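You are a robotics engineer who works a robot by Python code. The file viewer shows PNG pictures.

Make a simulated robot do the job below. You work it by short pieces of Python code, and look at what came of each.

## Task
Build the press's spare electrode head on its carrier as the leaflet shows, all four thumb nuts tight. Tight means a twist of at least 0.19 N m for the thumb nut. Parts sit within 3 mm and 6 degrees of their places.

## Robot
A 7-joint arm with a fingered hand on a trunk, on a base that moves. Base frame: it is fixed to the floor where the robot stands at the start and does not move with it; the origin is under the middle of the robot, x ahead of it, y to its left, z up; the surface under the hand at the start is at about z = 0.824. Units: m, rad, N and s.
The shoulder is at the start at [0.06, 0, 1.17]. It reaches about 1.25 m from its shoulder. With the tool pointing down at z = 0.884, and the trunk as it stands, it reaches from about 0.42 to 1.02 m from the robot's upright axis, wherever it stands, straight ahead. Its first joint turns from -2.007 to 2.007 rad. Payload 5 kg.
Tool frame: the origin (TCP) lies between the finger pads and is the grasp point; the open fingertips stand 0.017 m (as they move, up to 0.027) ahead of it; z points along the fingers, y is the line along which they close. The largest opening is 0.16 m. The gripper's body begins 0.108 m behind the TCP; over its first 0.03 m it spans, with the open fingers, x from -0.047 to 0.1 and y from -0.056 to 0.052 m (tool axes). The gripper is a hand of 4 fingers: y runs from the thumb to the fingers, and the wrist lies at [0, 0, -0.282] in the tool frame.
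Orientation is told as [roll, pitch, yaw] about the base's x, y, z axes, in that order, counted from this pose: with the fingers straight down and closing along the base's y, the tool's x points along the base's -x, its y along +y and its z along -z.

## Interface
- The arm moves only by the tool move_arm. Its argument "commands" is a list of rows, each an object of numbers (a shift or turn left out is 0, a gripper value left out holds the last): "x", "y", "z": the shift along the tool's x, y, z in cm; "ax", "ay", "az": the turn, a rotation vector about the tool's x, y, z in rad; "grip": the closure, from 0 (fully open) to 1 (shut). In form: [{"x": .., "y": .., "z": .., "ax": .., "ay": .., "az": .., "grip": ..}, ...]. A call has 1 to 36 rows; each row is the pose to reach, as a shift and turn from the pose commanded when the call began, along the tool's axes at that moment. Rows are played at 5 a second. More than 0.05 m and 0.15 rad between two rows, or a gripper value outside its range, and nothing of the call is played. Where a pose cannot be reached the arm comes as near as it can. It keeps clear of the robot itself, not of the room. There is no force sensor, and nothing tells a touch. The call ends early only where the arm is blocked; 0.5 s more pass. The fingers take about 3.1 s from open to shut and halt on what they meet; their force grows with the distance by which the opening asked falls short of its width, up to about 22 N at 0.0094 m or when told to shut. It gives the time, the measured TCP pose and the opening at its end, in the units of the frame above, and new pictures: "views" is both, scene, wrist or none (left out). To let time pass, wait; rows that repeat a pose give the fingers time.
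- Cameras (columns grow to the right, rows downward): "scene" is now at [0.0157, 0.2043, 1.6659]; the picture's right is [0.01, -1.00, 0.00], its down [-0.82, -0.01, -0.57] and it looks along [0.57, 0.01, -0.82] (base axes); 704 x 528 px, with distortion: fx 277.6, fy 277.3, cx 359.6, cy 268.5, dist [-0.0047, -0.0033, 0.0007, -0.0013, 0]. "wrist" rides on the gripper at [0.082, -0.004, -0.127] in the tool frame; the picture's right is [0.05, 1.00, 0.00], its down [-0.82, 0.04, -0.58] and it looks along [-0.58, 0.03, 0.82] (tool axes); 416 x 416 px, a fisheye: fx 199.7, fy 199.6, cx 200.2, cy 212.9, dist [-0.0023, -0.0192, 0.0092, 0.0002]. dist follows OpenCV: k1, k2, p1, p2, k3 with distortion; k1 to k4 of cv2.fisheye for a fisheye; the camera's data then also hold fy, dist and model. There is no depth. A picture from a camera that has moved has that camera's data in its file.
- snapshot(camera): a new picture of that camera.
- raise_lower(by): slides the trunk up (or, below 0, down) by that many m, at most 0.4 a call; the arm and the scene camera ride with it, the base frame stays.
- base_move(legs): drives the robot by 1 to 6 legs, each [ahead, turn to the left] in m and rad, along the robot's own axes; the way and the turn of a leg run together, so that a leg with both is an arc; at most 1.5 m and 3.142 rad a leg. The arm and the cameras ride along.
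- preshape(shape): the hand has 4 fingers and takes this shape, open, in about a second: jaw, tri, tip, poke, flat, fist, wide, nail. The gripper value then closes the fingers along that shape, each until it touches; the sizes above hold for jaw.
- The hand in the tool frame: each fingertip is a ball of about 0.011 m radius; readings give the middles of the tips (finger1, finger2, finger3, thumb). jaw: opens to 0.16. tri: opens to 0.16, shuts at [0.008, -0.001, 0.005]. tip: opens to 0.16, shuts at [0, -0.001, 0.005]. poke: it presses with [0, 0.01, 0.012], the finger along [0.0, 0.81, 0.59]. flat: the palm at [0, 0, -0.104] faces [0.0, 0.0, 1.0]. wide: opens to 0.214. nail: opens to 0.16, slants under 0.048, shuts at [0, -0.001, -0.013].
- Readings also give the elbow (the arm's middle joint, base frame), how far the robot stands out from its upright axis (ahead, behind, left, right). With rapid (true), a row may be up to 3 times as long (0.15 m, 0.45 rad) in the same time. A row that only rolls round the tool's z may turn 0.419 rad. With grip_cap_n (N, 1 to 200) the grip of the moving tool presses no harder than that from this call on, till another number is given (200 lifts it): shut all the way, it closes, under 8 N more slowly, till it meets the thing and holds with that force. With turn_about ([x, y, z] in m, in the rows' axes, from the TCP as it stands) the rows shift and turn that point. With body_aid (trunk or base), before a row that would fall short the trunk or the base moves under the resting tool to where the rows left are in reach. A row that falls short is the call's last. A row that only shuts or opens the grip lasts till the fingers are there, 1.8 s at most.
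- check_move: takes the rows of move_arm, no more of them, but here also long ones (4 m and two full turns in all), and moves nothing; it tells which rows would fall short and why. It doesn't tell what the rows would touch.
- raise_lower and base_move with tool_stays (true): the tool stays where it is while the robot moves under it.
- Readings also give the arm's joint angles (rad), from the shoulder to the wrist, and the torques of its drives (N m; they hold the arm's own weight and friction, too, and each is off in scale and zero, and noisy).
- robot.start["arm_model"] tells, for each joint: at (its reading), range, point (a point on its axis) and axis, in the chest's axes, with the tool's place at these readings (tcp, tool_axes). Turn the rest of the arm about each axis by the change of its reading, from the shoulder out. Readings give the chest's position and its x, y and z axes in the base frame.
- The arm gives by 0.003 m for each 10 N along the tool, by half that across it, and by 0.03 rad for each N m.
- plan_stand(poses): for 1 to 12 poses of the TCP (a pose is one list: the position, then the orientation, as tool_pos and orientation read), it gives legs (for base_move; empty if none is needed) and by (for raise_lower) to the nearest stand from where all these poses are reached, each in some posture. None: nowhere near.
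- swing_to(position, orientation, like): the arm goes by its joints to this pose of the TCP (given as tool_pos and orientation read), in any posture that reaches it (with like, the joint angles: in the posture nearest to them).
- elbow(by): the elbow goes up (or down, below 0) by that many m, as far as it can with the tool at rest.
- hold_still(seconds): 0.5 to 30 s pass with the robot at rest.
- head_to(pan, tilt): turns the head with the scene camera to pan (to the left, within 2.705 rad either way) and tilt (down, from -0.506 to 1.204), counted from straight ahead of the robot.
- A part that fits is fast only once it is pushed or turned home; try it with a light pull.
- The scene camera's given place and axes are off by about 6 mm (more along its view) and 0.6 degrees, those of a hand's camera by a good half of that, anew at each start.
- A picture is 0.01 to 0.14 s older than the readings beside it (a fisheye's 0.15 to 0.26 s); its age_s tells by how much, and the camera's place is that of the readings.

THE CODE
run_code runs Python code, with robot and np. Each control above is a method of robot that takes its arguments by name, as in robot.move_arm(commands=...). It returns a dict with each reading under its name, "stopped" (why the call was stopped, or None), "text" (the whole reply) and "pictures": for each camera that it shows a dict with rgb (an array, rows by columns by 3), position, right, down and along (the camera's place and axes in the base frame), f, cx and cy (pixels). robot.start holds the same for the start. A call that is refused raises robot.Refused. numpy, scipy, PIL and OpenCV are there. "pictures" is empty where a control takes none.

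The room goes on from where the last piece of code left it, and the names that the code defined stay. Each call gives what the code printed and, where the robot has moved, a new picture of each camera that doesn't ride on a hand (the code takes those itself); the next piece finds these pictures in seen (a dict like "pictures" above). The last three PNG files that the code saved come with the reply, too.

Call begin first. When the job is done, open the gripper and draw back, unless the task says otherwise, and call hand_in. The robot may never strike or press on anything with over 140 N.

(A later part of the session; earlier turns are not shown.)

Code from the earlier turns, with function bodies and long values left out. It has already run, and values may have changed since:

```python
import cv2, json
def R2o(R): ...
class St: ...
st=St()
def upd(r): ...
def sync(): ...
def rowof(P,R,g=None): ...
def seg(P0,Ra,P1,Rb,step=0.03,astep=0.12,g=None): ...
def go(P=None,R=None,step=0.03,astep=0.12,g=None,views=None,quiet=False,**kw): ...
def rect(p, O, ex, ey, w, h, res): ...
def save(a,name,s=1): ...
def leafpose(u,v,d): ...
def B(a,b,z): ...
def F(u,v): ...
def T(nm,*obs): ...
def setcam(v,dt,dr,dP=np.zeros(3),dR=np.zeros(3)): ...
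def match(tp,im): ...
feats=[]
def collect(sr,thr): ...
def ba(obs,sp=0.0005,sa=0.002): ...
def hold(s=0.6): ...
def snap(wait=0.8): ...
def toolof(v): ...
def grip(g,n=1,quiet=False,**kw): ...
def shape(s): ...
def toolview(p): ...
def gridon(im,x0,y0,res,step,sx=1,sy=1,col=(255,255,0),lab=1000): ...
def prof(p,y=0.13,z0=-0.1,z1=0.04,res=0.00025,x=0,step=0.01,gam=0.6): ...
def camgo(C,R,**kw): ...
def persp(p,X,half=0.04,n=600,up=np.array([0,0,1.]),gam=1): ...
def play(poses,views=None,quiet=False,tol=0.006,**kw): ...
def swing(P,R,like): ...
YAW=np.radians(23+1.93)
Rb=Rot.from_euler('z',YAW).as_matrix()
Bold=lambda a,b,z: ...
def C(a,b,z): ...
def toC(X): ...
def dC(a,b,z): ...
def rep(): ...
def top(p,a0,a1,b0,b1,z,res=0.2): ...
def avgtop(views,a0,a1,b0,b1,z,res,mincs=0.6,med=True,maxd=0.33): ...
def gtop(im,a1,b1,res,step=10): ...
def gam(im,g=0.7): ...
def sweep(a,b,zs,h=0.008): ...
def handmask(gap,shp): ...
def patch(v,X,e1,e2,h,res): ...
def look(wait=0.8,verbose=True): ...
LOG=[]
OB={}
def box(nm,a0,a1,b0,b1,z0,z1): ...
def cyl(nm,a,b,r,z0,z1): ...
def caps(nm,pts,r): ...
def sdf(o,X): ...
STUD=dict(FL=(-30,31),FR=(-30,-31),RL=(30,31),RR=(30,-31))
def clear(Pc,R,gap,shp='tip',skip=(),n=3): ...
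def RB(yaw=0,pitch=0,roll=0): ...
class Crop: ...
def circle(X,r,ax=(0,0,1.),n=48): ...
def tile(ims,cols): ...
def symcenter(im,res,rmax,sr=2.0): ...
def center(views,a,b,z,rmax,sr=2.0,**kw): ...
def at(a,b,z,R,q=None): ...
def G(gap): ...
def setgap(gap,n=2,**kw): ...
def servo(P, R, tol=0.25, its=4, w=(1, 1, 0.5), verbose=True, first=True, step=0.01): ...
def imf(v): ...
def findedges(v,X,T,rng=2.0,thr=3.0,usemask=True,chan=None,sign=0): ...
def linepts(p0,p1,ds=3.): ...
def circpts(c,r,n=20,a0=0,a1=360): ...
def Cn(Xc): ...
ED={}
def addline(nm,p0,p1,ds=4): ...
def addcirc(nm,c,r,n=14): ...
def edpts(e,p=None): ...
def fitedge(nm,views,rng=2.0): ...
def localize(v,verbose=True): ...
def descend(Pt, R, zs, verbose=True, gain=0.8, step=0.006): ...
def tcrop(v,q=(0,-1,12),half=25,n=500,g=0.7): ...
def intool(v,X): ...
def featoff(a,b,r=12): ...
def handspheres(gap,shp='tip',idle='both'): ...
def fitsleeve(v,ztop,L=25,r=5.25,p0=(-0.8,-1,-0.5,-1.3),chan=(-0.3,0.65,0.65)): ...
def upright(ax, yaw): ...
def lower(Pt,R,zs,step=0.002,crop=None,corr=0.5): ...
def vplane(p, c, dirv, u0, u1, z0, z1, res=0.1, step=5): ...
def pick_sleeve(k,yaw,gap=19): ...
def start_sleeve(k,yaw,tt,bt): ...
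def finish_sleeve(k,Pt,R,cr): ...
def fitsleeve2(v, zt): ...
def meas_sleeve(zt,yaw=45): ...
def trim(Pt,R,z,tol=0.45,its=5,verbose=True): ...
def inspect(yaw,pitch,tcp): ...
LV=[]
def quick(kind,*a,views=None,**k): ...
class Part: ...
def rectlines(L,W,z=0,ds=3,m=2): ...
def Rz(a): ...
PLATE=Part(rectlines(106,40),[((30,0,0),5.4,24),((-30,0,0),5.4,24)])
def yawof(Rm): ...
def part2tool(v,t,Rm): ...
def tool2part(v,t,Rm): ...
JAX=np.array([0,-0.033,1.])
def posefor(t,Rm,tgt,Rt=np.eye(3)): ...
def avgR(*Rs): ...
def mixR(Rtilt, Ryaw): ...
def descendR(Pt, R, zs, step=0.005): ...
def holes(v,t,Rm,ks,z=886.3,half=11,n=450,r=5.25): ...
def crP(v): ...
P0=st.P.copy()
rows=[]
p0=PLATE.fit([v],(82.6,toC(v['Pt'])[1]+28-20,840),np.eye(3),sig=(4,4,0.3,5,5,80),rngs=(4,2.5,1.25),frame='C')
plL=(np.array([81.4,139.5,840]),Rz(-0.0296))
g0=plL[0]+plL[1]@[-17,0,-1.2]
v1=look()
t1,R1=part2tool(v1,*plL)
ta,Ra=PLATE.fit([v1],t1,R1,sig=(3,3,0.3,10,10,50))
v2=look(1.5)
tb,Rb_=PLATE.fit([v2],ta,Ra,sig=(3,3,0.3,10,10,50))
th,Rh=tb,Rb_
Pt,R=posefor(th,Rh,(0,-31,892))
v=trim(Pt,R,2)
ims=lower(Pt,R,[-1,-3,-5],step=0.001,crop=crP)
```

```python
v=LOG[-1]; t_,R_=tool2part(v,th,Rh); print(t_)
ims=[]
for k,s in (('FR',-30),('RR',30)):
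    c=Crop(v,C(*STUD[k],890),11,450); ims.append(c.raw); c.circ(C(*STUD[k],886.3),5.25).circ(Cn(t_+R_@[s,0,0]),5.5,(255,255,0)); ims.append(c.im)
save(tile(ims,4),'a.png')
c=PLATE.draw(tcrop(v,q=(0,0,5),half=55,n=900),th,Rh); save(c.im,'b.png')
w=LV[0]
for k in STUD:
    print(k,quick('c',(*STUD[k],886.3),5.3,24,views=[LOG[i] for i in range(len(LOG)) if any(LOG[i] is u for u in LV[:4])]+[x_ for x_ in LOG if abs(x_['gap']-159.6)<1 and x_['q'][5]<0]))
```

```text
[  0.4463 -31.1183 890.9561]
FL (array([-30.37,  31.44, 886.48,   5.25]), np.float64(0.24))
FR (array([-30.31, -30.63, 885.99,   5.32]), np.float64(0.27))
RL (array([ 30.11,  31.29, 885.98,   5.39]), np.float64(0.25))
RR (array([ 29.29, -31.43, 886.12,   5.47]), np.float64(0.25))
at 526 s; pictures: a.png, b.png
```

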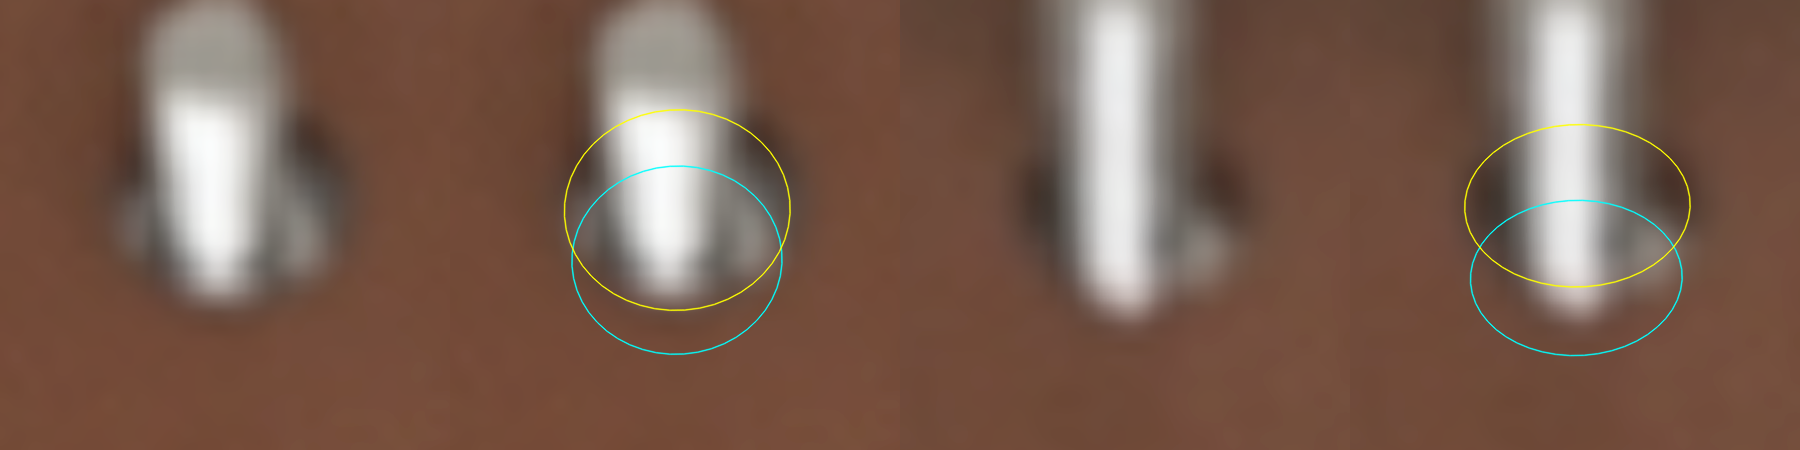

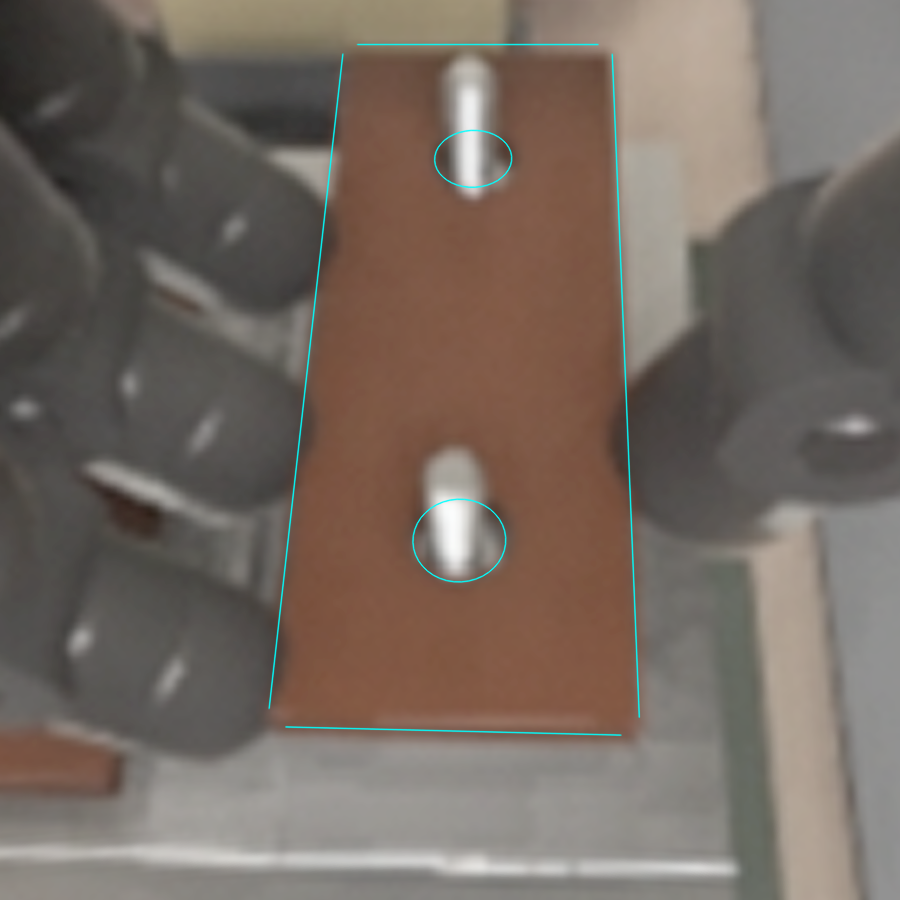

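```python
def wiggle(r=0.8,dz=0,n=8,turns=1,dyaw=0,shift=(0,0)):
    P0=st.P+dC(*shift,0); R0_=st.R.copy(); N=int(n*turns); rows=[]
    for k in range(1,N+1):
        t=2*np.pi*k/n; rows.append((P0+dC(r*np.cos(t),r*np.sin(t),dz*k/N),Rz(dyaw*np.sin(t*1.5))@R0_,None))
    rows.append((P0+dC(0,0,dz),R0_,None)); play(rows,quiet=True)
    v=look(0.6,verbose=False); e=(v['Pt']-Pt)@Rb*1000; zc=(st.P-Pt)[2]*1000
    print(' wiggle: cmd z%+.1f'%zc,'true',np.round(e,2),'dz %.2f'%(e[2]-zc),'gap %.1f'%v['gap'],'tq',st.r['joint torques'][1:6:2]); return v
def crP(v,q=(-10,0,5)):
    return PLATE.draw(tcrop(v,q=q,half=55,n=600),th,Rh).im
v=wiggle(shift=(-0.9,0.2)); save(crP(v),'a.png')
```

```text
wiggle: cmd z-3.0 true [-0.71  0.96 -3.49] dz -0.49 gap 35.3 tq [-30.05, -9.29, -0.34]
at 529 s; pictures: scene, a.png
```

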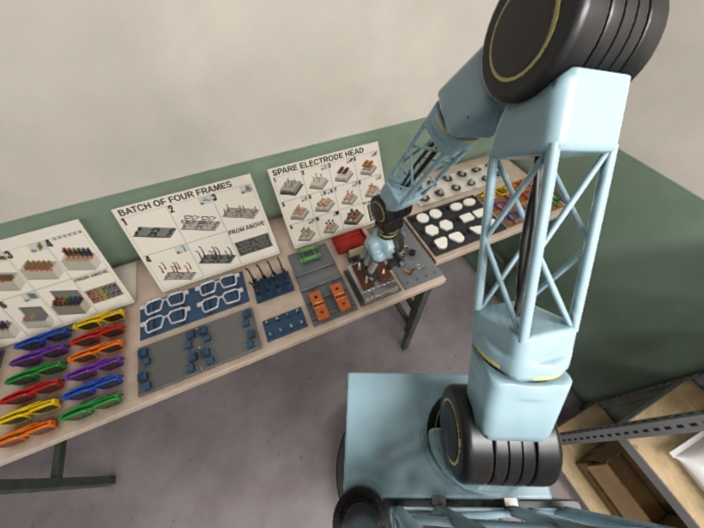

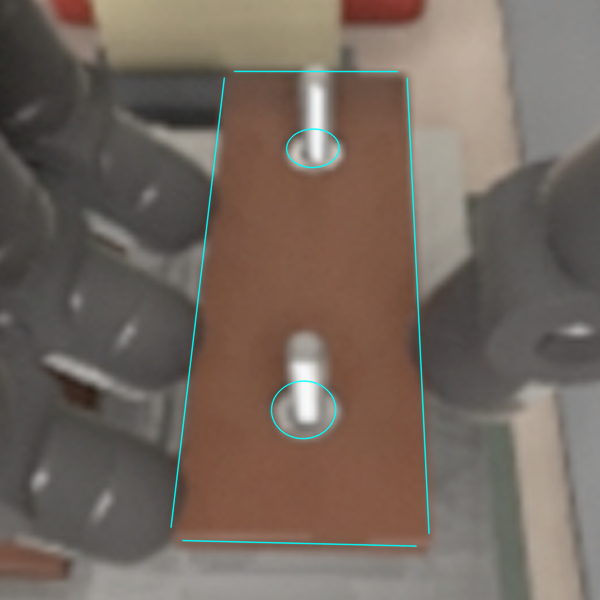

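```python
Pt=Pt+dC(-0.5,0.2,0)
ims=lower(Pt,R,[-7,-12],step=0.0015,crop=crP)
setgap(43,3); v=look(); ims.append(crP(v))
go(st.P+[0,0,0.055],step=0.008); v=look()
save(tile(ims,3),'a.png')
PLATE.fit([v],(0,-31,866),np.eye(3),sig=(1,1,5,10,50,20),frame='C'); box('plateR',-53,53,-51,-11,861,866)
v=inspect(0,-0.4,(40,10,950)); c=Crop(v,C(0,0,870),75,900,up=(0,0,1))
for b in(-31,31): PLATE.draw(c,np.array([0,b,865.8]),np.eye(3),'C')
save(np.hstack([c.raw,c.im]),'b.png')
```

```text
cmd z-7.0 true [-0.48 -0.04 -7.01] dz -0.01 mrad [-1.5 -1.9 -0.4] gap 35.3 tq [-30.35, -8.55, -0.4]
 cmd z-12.0 true [  0.24   1.13 -11.83] dz 0.17 mrad [-1.4 -2.  -0.3] gap 35.3 tq [-30.11, -8.93, -0.34]
gap 0.0425 [[0.0294, 0.0314, 0.0072], [0.0, 0.0316, 0.0065], [-0.0298, 0.0321, 0.0063], [-0.0005, -0.0352, 0.0039]]
loc n=5/258 TCP [-17.51 -28.23 884.15] sd [0.05 0.06 0.09] -cmd [0.32 0.58 0.3 ] rot-cmd [-2.  -3.8  1. ]
t 535.9 C [-18.6 -29.2 939.3] yaw -0.018 err mm [-0.8 -0.4  0.4] mrad [-1. -4.  0.] gap 0.0425
loc n=10/243 TCP [-17.57 -28.99 938.56] sd [0.08 0.09 0.12] -cmd [ 0.25 -0.18 -0.29] rot-cmd [-1.3 -3.3  0.9]
fit t [ -0.14 -30.77 866.31] d [-0.1  0.2  0.3 -3.2 -8.4 10.4] sd [0.2 0.1 0.6 8.9 7.  1.9] n 131 res 0.16
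t 537.9 C [ 40.2   9.6 950.8] yaw -0.005 err mm [ 0.2 -0.4  0.8] mrad [-1.  2. -5.] gap 0.0427
loc n=29/281 TCP [ 40.95   9.78 950.58] sd [0.06 0.06 0.07] -cmd [ 0.95 -0.22  0.58] rot-cmd [-1.4  0.  -3.2]
at 539 s; pictures: scene, a.png, b.png
```

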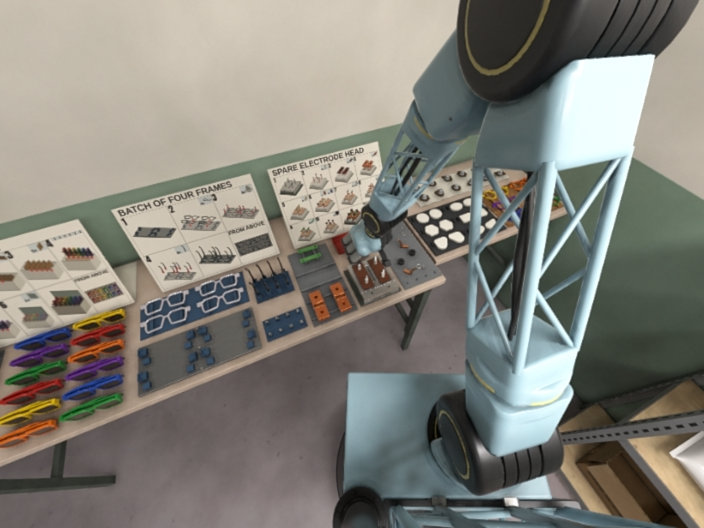

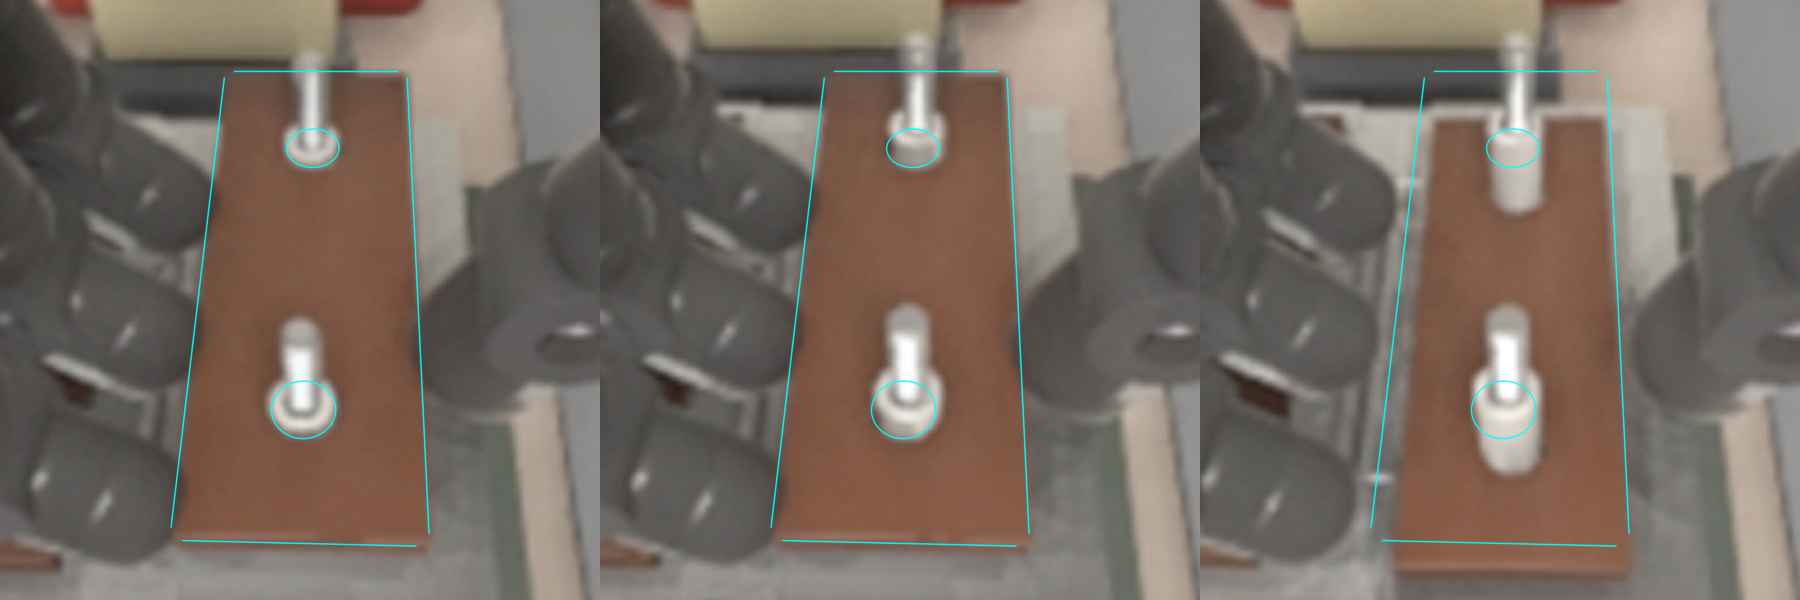

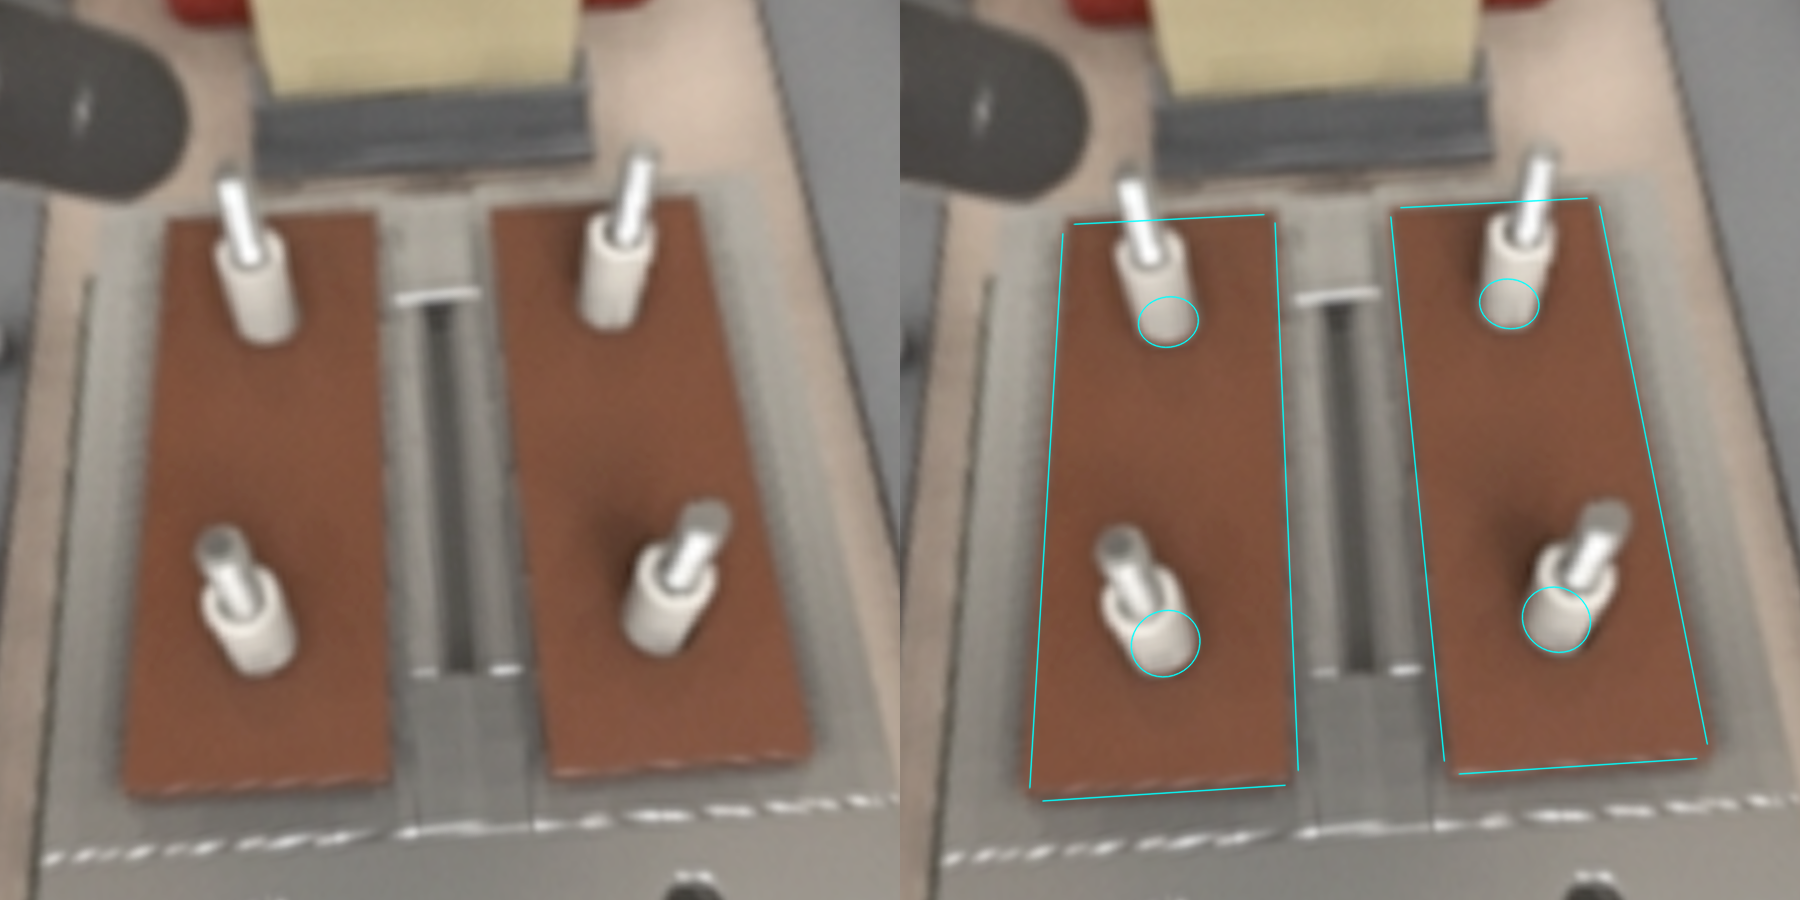

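```python
go(C(0,100,975),RB(0)); setgap(160,3)
BV=[inspect(0,0,(30,168,930)),inspect(0,-0.3,(30,150,915))]
go(C(-20,150,960),RB(0)); BV.append(inspect(60,-0.25,(-10,215,930)))
go(C(-20,150,970),RB(0))
BV.append(inspect(-70,-0.25,(-20,130,955)))
ims=[Crop(w,C(-34.5,b,848),26,450,up=(0,0,1)).im for b in (206,130) for w in BV]
save(tile(ims,4),'a.png')
save(gtop(gam(avgtop(BV,-95,25,100,235,849.8,0.125,maxd=0.3,med=False)),25,235,0.125),'b.png')
```

```text
t 539.9 C [ -1.  100.5 975.9] yaw -0.000 err mm [-1.   0.5  0.9] mrad [ 1. -2. -0.] gap 0.0427
gap 0.1601 [[0.0302, 0.0911, 0.0057], [-0.0011, 0.0911, 0.0064], [-0.0303, 0.0909, 0.0062], [0.0, -0.0931, 0.0035]]
t 543.5 C [ 28.  166.1 930.4] yaw -0.002 err mm [-2.  -1.9  0.4] mrad [ 3.  1. -2.] gap 0.1601
loc n=12/290 TCP [ 27.62 167.26 930.34] sd [0.09 0.09 0.1 ] -cmd [-2.38 -0.74  0.34] rot-cmd [ 3.2  2.2 -1.3]
t 545.3 C [ 29.2 150.6 915. ] yaw -0.004 err mm [-0.8  0.6  0. ] mrad [ 6. -2. -2.] gap 0.1601
loc n=20/278 TCP [ 28.96 150.11 914.82] sd [0.07 0.07 0.08] -cmd [-1.04  0.11 -0.18] rot-cmd [ 0.7 -1.3 -1. ]
t 547.2 C [-19.2 150.3 958.8] yaw -0.002 err mm [ 0.8  0.3 -1.2] mrad [ 1. -3. -2.] gap 0.1601
t 549.5 C [-10.3 215.4 928.9] yaw 1.053 err mm [-0.3  0.4 -1.1] mrad [-6. -2.  4.] gap 0.1601
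loc n=10/156 TCP [-10.37 213.25 930.31] sd [0.09 0.12 0.14] -cmd [-0.37 -1.75  0.31] rot-cmd [-3.5 -0.3 -0.3]
t 552.6 C [-20.4 149.4 971.9] yaw -0.003 err mm [-0.4 -0.6  1.9] mrad [ 5.  2. -3.] gap 0.1601
t 555.2 C [-20.  130.9 955.1] yaw -1.220 err mm [0.  0.9 0.1] mrad [1. 3. 1.] gap 0.1601
loc n=8/362 TCP [-19.29 129.98 954.27] sd [0.1  0.1  0.12] -cmd [ 0.71 -0.02 -0.73] rot-cmd [-0.8  2.8  1.7]
at 556 s; pictures: scene, a.png, b.png
```

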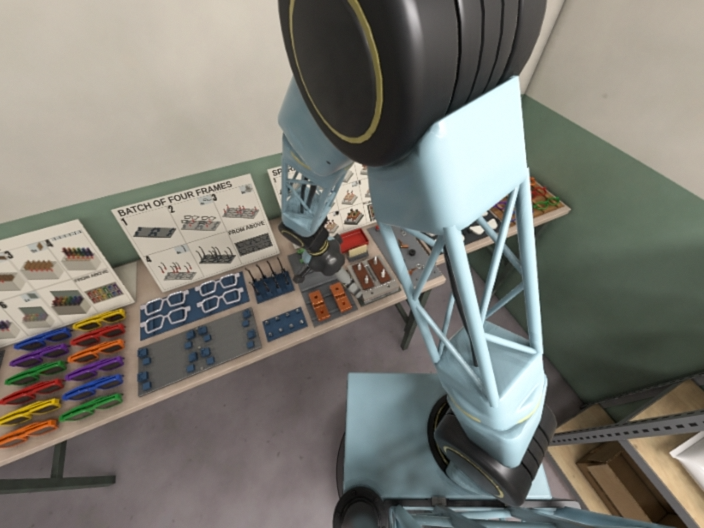

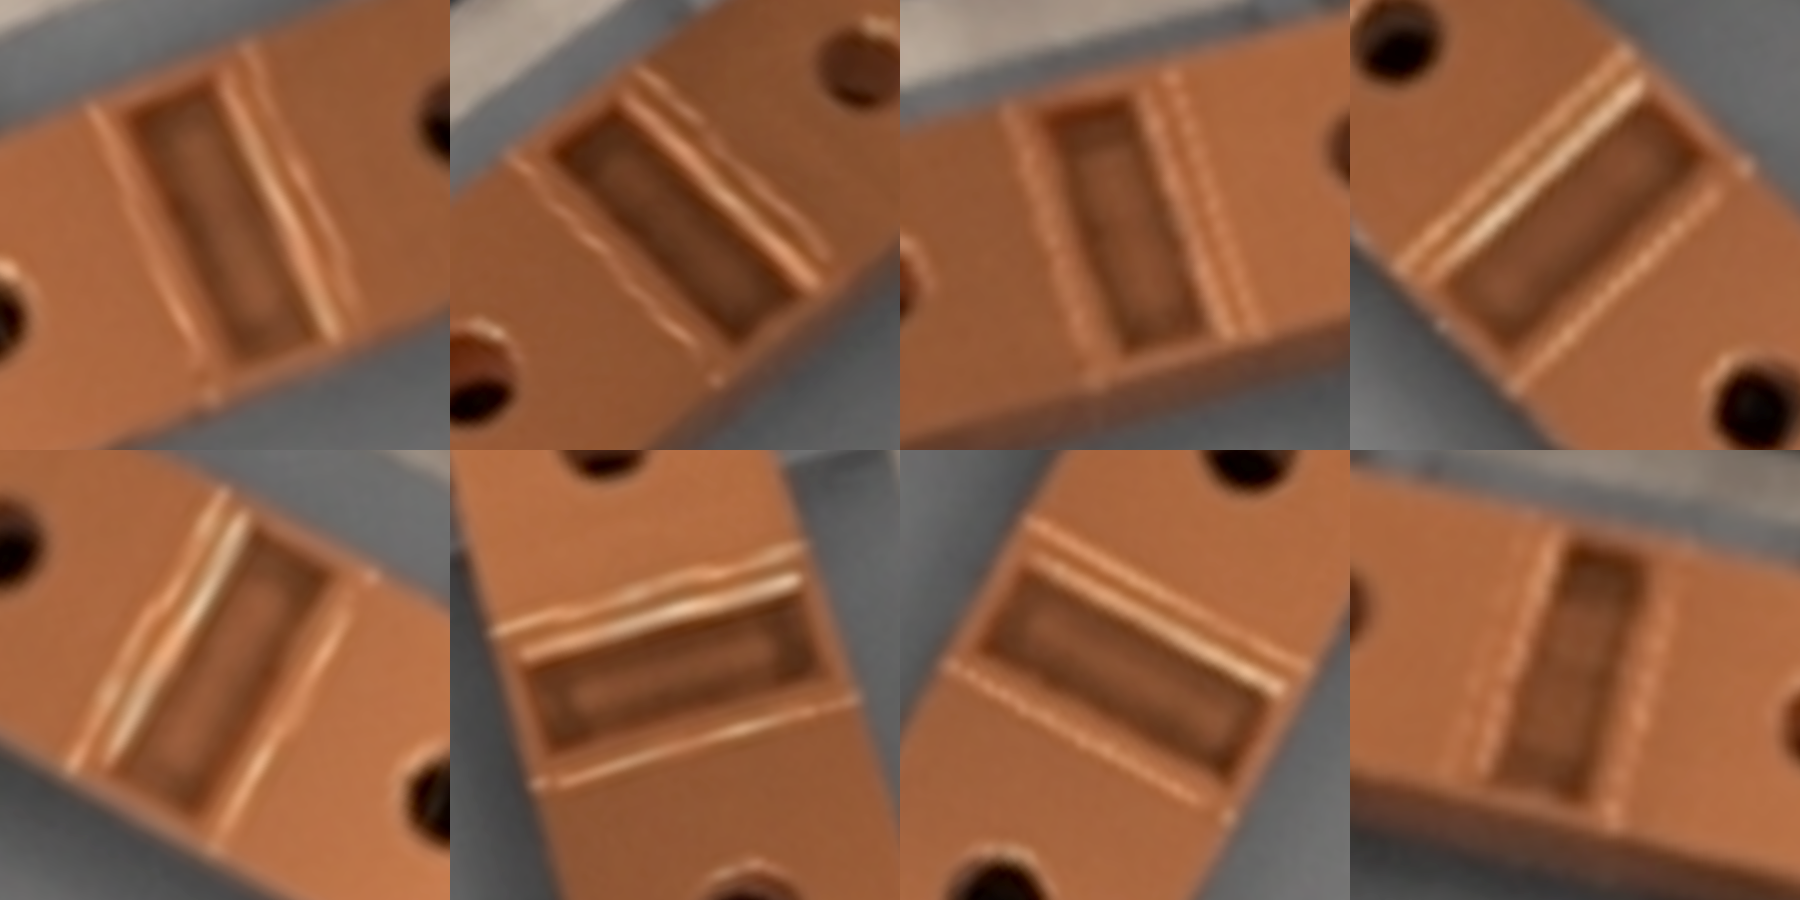

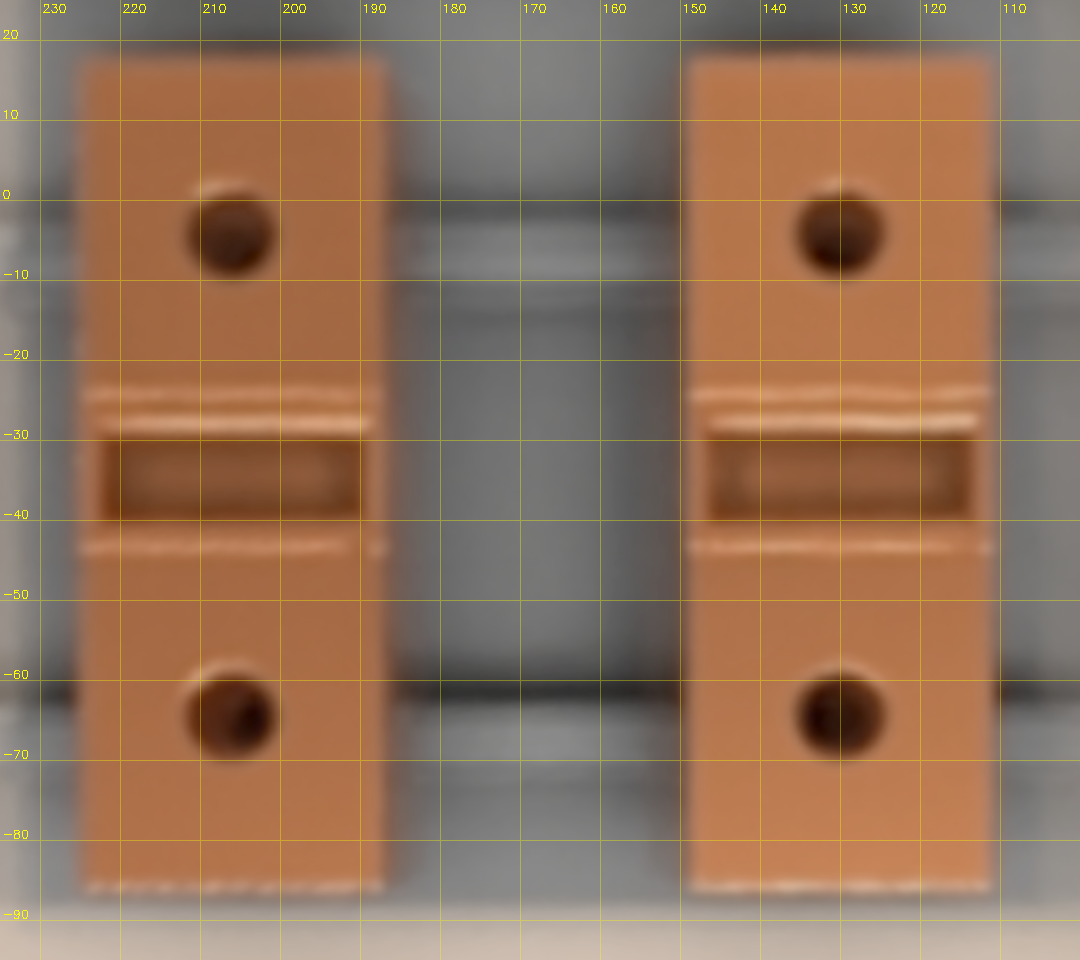

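```python
BLOCK=Part([((-50,19,0),(50,19,0),3),((-50,-19,0),(50,-19,0),3)],[((30,0,0),5.45,28),((-30,0,0),5.45,28)])
BLOCK=Part(BLOCK.lines+[((-52.1,-17,0),(-52.1,17,0),3),((52.1,-17,0),(52.1,17,0),3)],BLOCK.circs)
blR=(np.array([-34.45,130.0,849.8]),Rz(0.0)); blL=(np.array([-34.7,206.2,849.8]),Rz(0.0))
def pick_block(bl,yaw,nm):
    R=upright(JAX,yaw); Pt=at(*(bl[0]+[0,0,-3.7]),R); print(clear(toC(Pt),R,50,'jaw',n=6))
    go(Pt+[0,0,0.11],R,g=G(50)); print(st.r['joint angles']); go(Pt+[0,0,0.03],R,step=0.02); look(); v=descend(Pt,R,[12,4,0])
    for f in feats:
        if f['nm']!='leaf' and abs(toC(f['X'])[1]-bl[0][1])<25 and toC(f['X'])[0]<30: f['on']=False
    play([(st.P,st.R,1.0)]*3,grip_cap_n=200); v1=look(); print(v1['tips'])
    t1,R1=part2tool(v1,*bl); print(t1); ta,Ra=BLOCK.fit([v1],t1,R1,sig=(3,3,0.3,10,10,50))
    go(st.P+[0,0,0.012],step=0.003); v2=look(2); print(st.r['joint torques'])
    tb,Rb_=BLOCK.fit([v2],ta,Ra,sig=(3,3,1,20,20,50)); OB.pop(nm)
    save(np.hstack([BLOCK.draw(tcrop(w,q=(0,0,5),half=60,n=800),*ps).im for w,ps in((v1,(ta,Ra)),(v2,(ta,Ra)))]),'a.png')
    return (t1,R1),(ta,Ra),(tb,Rb_)
go(C(-30,130,965),RB(0))
h1,h2,h3=pick_block(blR,0,'blR')
```

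```text
t 558.6 C [-29.7 129.7 964.4] yaw 0.001 err mm [ 0.3 -0.3 -0.6] mrad [-3. -1.  1.] gap 0.1601
[(1.7, 'rail2', 'f-30'), (1.7, 'rail3', 'f30'), (5.1, 'blL', 'f-30'), (5.8, 'blR', 'th'), (7.8, 'carrier', 'th'), (8.4, 'table', 'th')]
t 559.3 C [-34.7 131.3 960.8] yaw 0.001 err mm [-0.3  0.4 -0.3] mrad [ 2. -1.  1.] gap 0.1368
[-0.209, 0.412, 0.417, 2.224, -0.251, 0.545, -1.197]
t 560.7 C [-34.2 130.2 881.7] yaw 0.001 err mm [ 0.3 -0.6  0.6] mrad [2. 0. 1.] gap 0.0583
loc n=4/254 TCP [-34.36 130.4  881.28] sd [0.09 0.08 0.15] -cmd [ 0.09 -0.44  0.15] rot-cmd [ 1.  -1.7  1.6]
 z+12.0 true-aim [-0.34  0.16 -0.15] mrad [ 2.  -1.2  0.7] gap 49.5
 z+4.0 true-aim [-1.09 -0.21 -0.54] mrad [ 2.5 -2.1  0.6] gap 49.5
 z+0.0 true-aim [0.44 0.33 0.13] mrad [ 2.1 -1.  -0. ] gap 49.5
t 568.0 C [-35.4 132.1 850.7] yaw 0.002 err mm [-2.3  0.8 -0.7] mrad [ 2. -3.  2.] gap 0.0339
loc n=2/173 TCP [-33.84 131.02 851.14] sd [0.09 0.09 0.15] -cmd [-0.73 -0.3  -0.28] rot-cmd [ 3.1 -1.8 -0.2]
[[ 0.0304  0.0266  0.0062]
 [ 0.0007  0.0259  0.0054]
 [-0.0296  0.0261  0.0057]
 [ 0.0004 -0.0291  0.0039]]
[ 0.6077 -1.0669  1.2969]
fit t [-0.18 -1.36  0.99] d [-0.8 -0.3 -0.3  2.8 -8.9  0.8] sd [0.1 0.1 0.2 8.1 3.4 1.5] n 111 res 0.15
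t 570.1 C [-33.6 131.1 862.2] yaw 0.002 err mm [-0.5 -0.3 -1.2] mrad [2. 0. 2.] gap 0.0339
loc n=2/207 TCP [-34.   131.52 863.22] sd [0.09 0.09 0.16] -cmd [-0.89  0.2  -0.2 ] rot-cmd [ 2.2 -3.7  0.8]
[0.72, -31.93, 3.73, -8.43, 0.15, -0.39, -0.58]
fit t [ 0.16 -1.17  0.77] d [ 0.3  0.2 -0.2  8.3  5.7  2.2] sd [ 0.2  0.1  0.3 11.   4.6  1.6] n 108 res 0.13
at 572 s; pictures: scene, a.png
```

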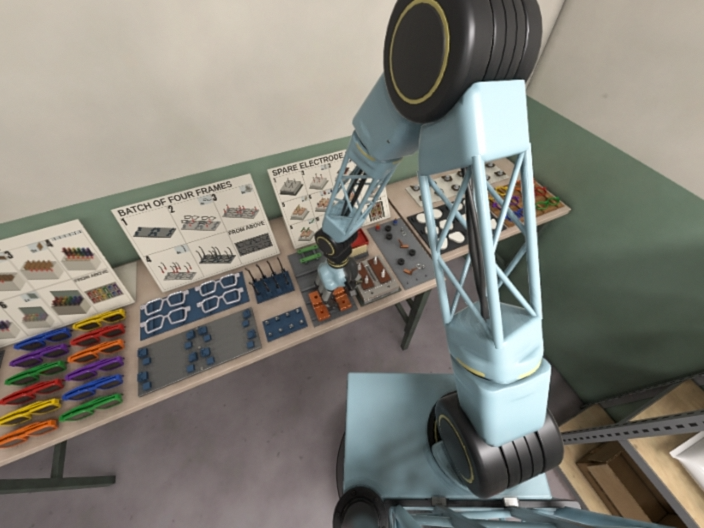

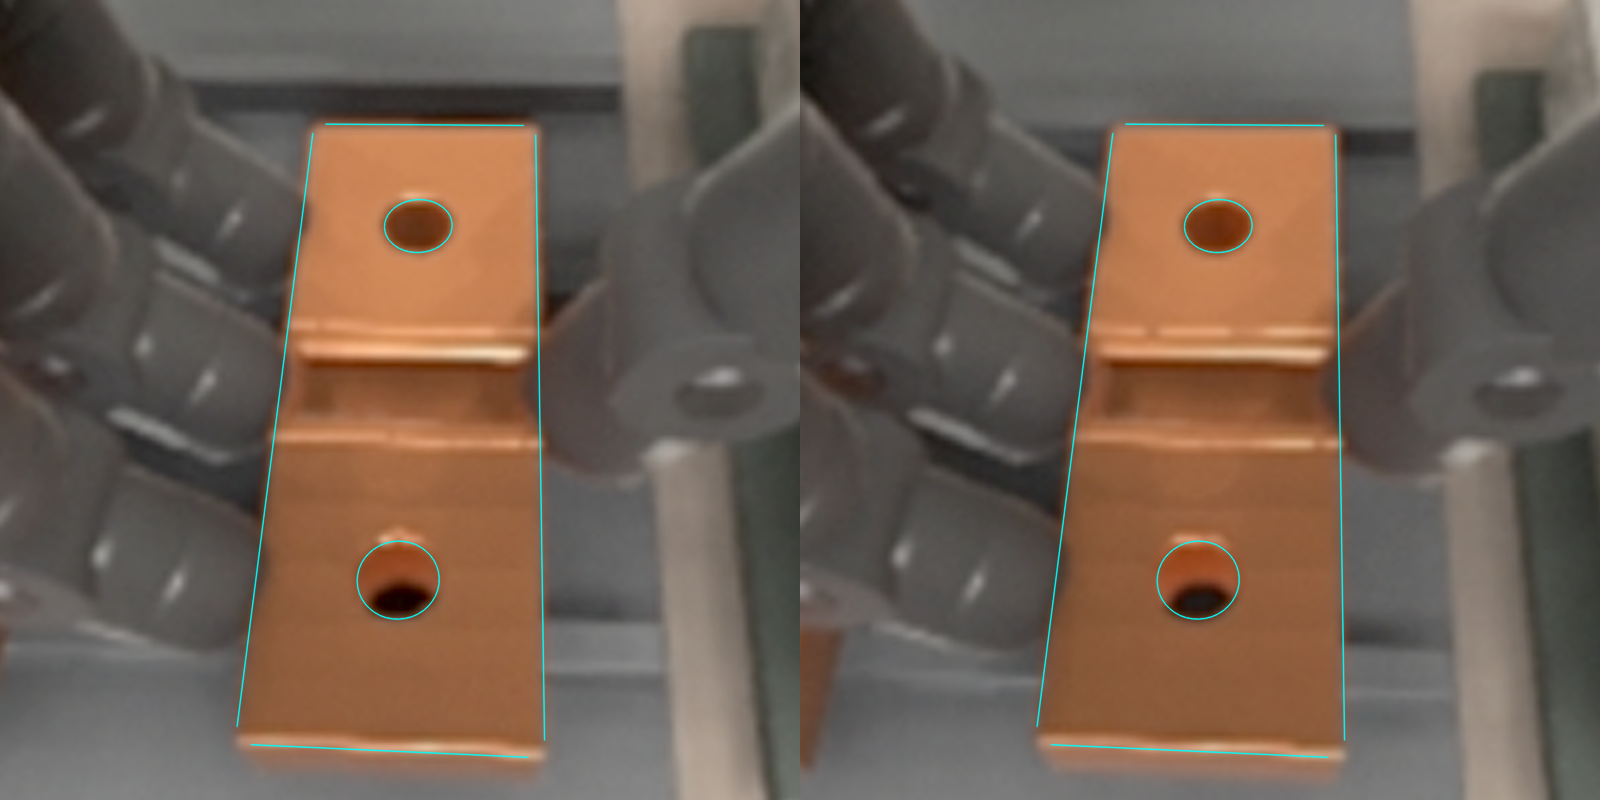

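```python
th,Rh=np.array([0.15,-1.2,1.1]),mixR(h1[1],h3[1])
def crB(v): return BLOCK.draw(tcrop(v,q=(0,0,0),half=55,n=600),th,Rh).im
def start_block(b,Rt):
    global Pt,R
    Pt,R=posefor(th,Rh,(0.1,b,902.3),Rt); print(R2o(R)-[0,0,YAW])
    print(clear(toC(Pt)-[0,0,19],R,42,'jaw',n=4))
    go(np.r_[st.P[:2],0.955],step=0.015); go(Pt+[0,0,0.045],R,step=0.02); v=look()
    tc,Rc_=BLOCK.fit([v],th,Rh,sig=(3,3,0.5,20,20,50))
    v=descendR(Pt,R,[26,14,2]); v=trim(Pt,R,2)
    ims=[crB(v)]+lower(Pt,R,[-1,-3],step=0.001,crop=crB); save(tile(ims,3),'a.png')
start_block(31.2,np.eye(3))
```

```text
[ 0.0361 -0.0018  0.0029]
[(5.2, 'plateR', 'th'), (6.6, 'plateL', 'th'), (6.7, 'carrier', 'th'), (16.5, 'slFL', 'f30')]
t 574.0 C [-34.4 132.4 954.8] yaw 0.002 err mm [-1.3  1.1 -0.2] mrad [2. 0. 2.] gap 0.0337
t 575.7 C [ -2.1  31.  948. ] yaw 0.003 err mm [-2.4 -1.4 -0.4] mrad [ 1. -0.  0.] gap 0.0338
loc n=11/286 TCP [ -0.84  31.55 948.19] sd [0.08 0.09 0.11] -cmd [-1.08 -0.81 -0.26] rot-cmd [-2.1 -0.6 -1. ]
fit t [-0.13 -1.18  1.47] d [ -0.3   0.    0.4  11.4 -10.1  -3.6] sd [ 0.2  0.1  0.3 11.4  4.3  1.6] n 110 res 0.15
 z+26.0 true-aim [ 0.23 -0.3  -0.22] mrad [-1.5 -0.1 -0.8] gap 33.8
 z+14.0 true-aim [ 0.2   0.45 -0.51] mrad [-1.4  0.3 -0.9] gap 33.8
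 z+2.0 true-aim [-0.68 -0.16  0.09] mrad [-1.4 -0.3 -1.2] gap 33.8
  trim by [ 0.41  0.1  -0.03] -> [-0.18  0.39  0.12]
 cmd z-1.0 true [ 0.36 -0.13 -1.05] dz -0.05 mrad [-1.7  0.7 -1.1] gap 33.8 tq [-33.14, -10.45, -0.34]
 cmd z-3.0 true [-0.36 -0.47 -3.04] dz -0.04 mrad [-1.8  0.3 -1.1] gap 33.8 tq [-33.3, -10.28, -0.29]
at 587 s; pictures: scene, a.png
```

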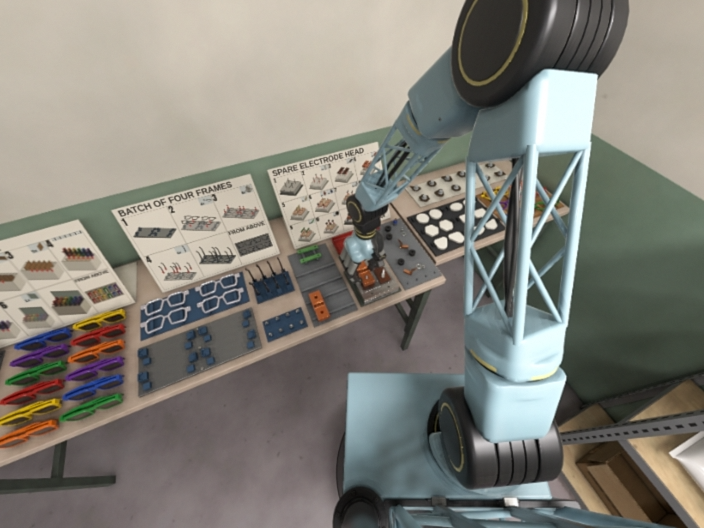

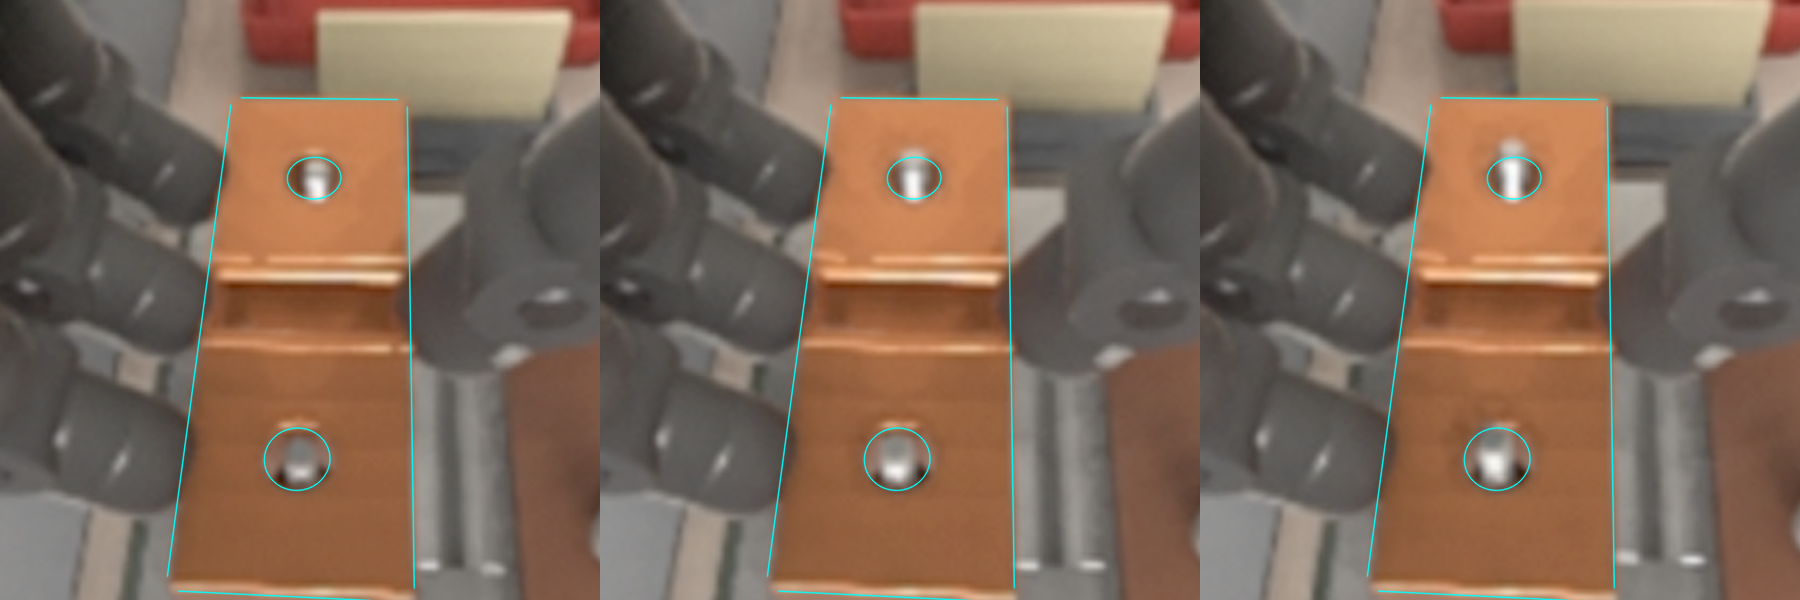

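```python
ims=lower(Pt,R,[-6,-10,-14,-17,-19,-20.5],step=0.001,crop=crB); save(tile(ims,3),'a.png')
```

```text
cmd z-6.0 true [-0.04  0.1  -6.21] dz -0.21 mrad [-1.4  0.  -0.8] gap 33.8 tq [-33.03, -10.31, -0.36]
 cmd z-10.0 true [  0.29  -0.71 -10.25] dz -0.25 mrad [-1.7  0.2 -1.2] gap 33.8 tq [-32.88, -9.64, -0.28]
 cmd z-14.0 true [  0.24   0.05 -14.24] dz -0.24 mrad [-1.7  0.6 -1. ] gap 33.8 tq [-33.36, -10.16, -0.41]
 cmd z-17.0 true [  0.9    0.28 -17.26] dz -0.26 mrad [-1.5  0.6 -1.1] gap 33.8 tq [-33.14, -10.05, -0.43]
 cmd z-19.0 true [  0.08   0.03 -18.88] dz 0.12 mrad [-1.8  0.4 -1. ] gap 33.8 tq [-32.91, -9.73, -0.39]
 cmd z-20.5 true [ -0.6   -0.14 -19.48] dz 1.02 mrad [-3.1  0.1 -0.8] gap 33.8 tq [-30.21, -7.62, 0.14]
at 597 s; pictures: scene, a.png
```

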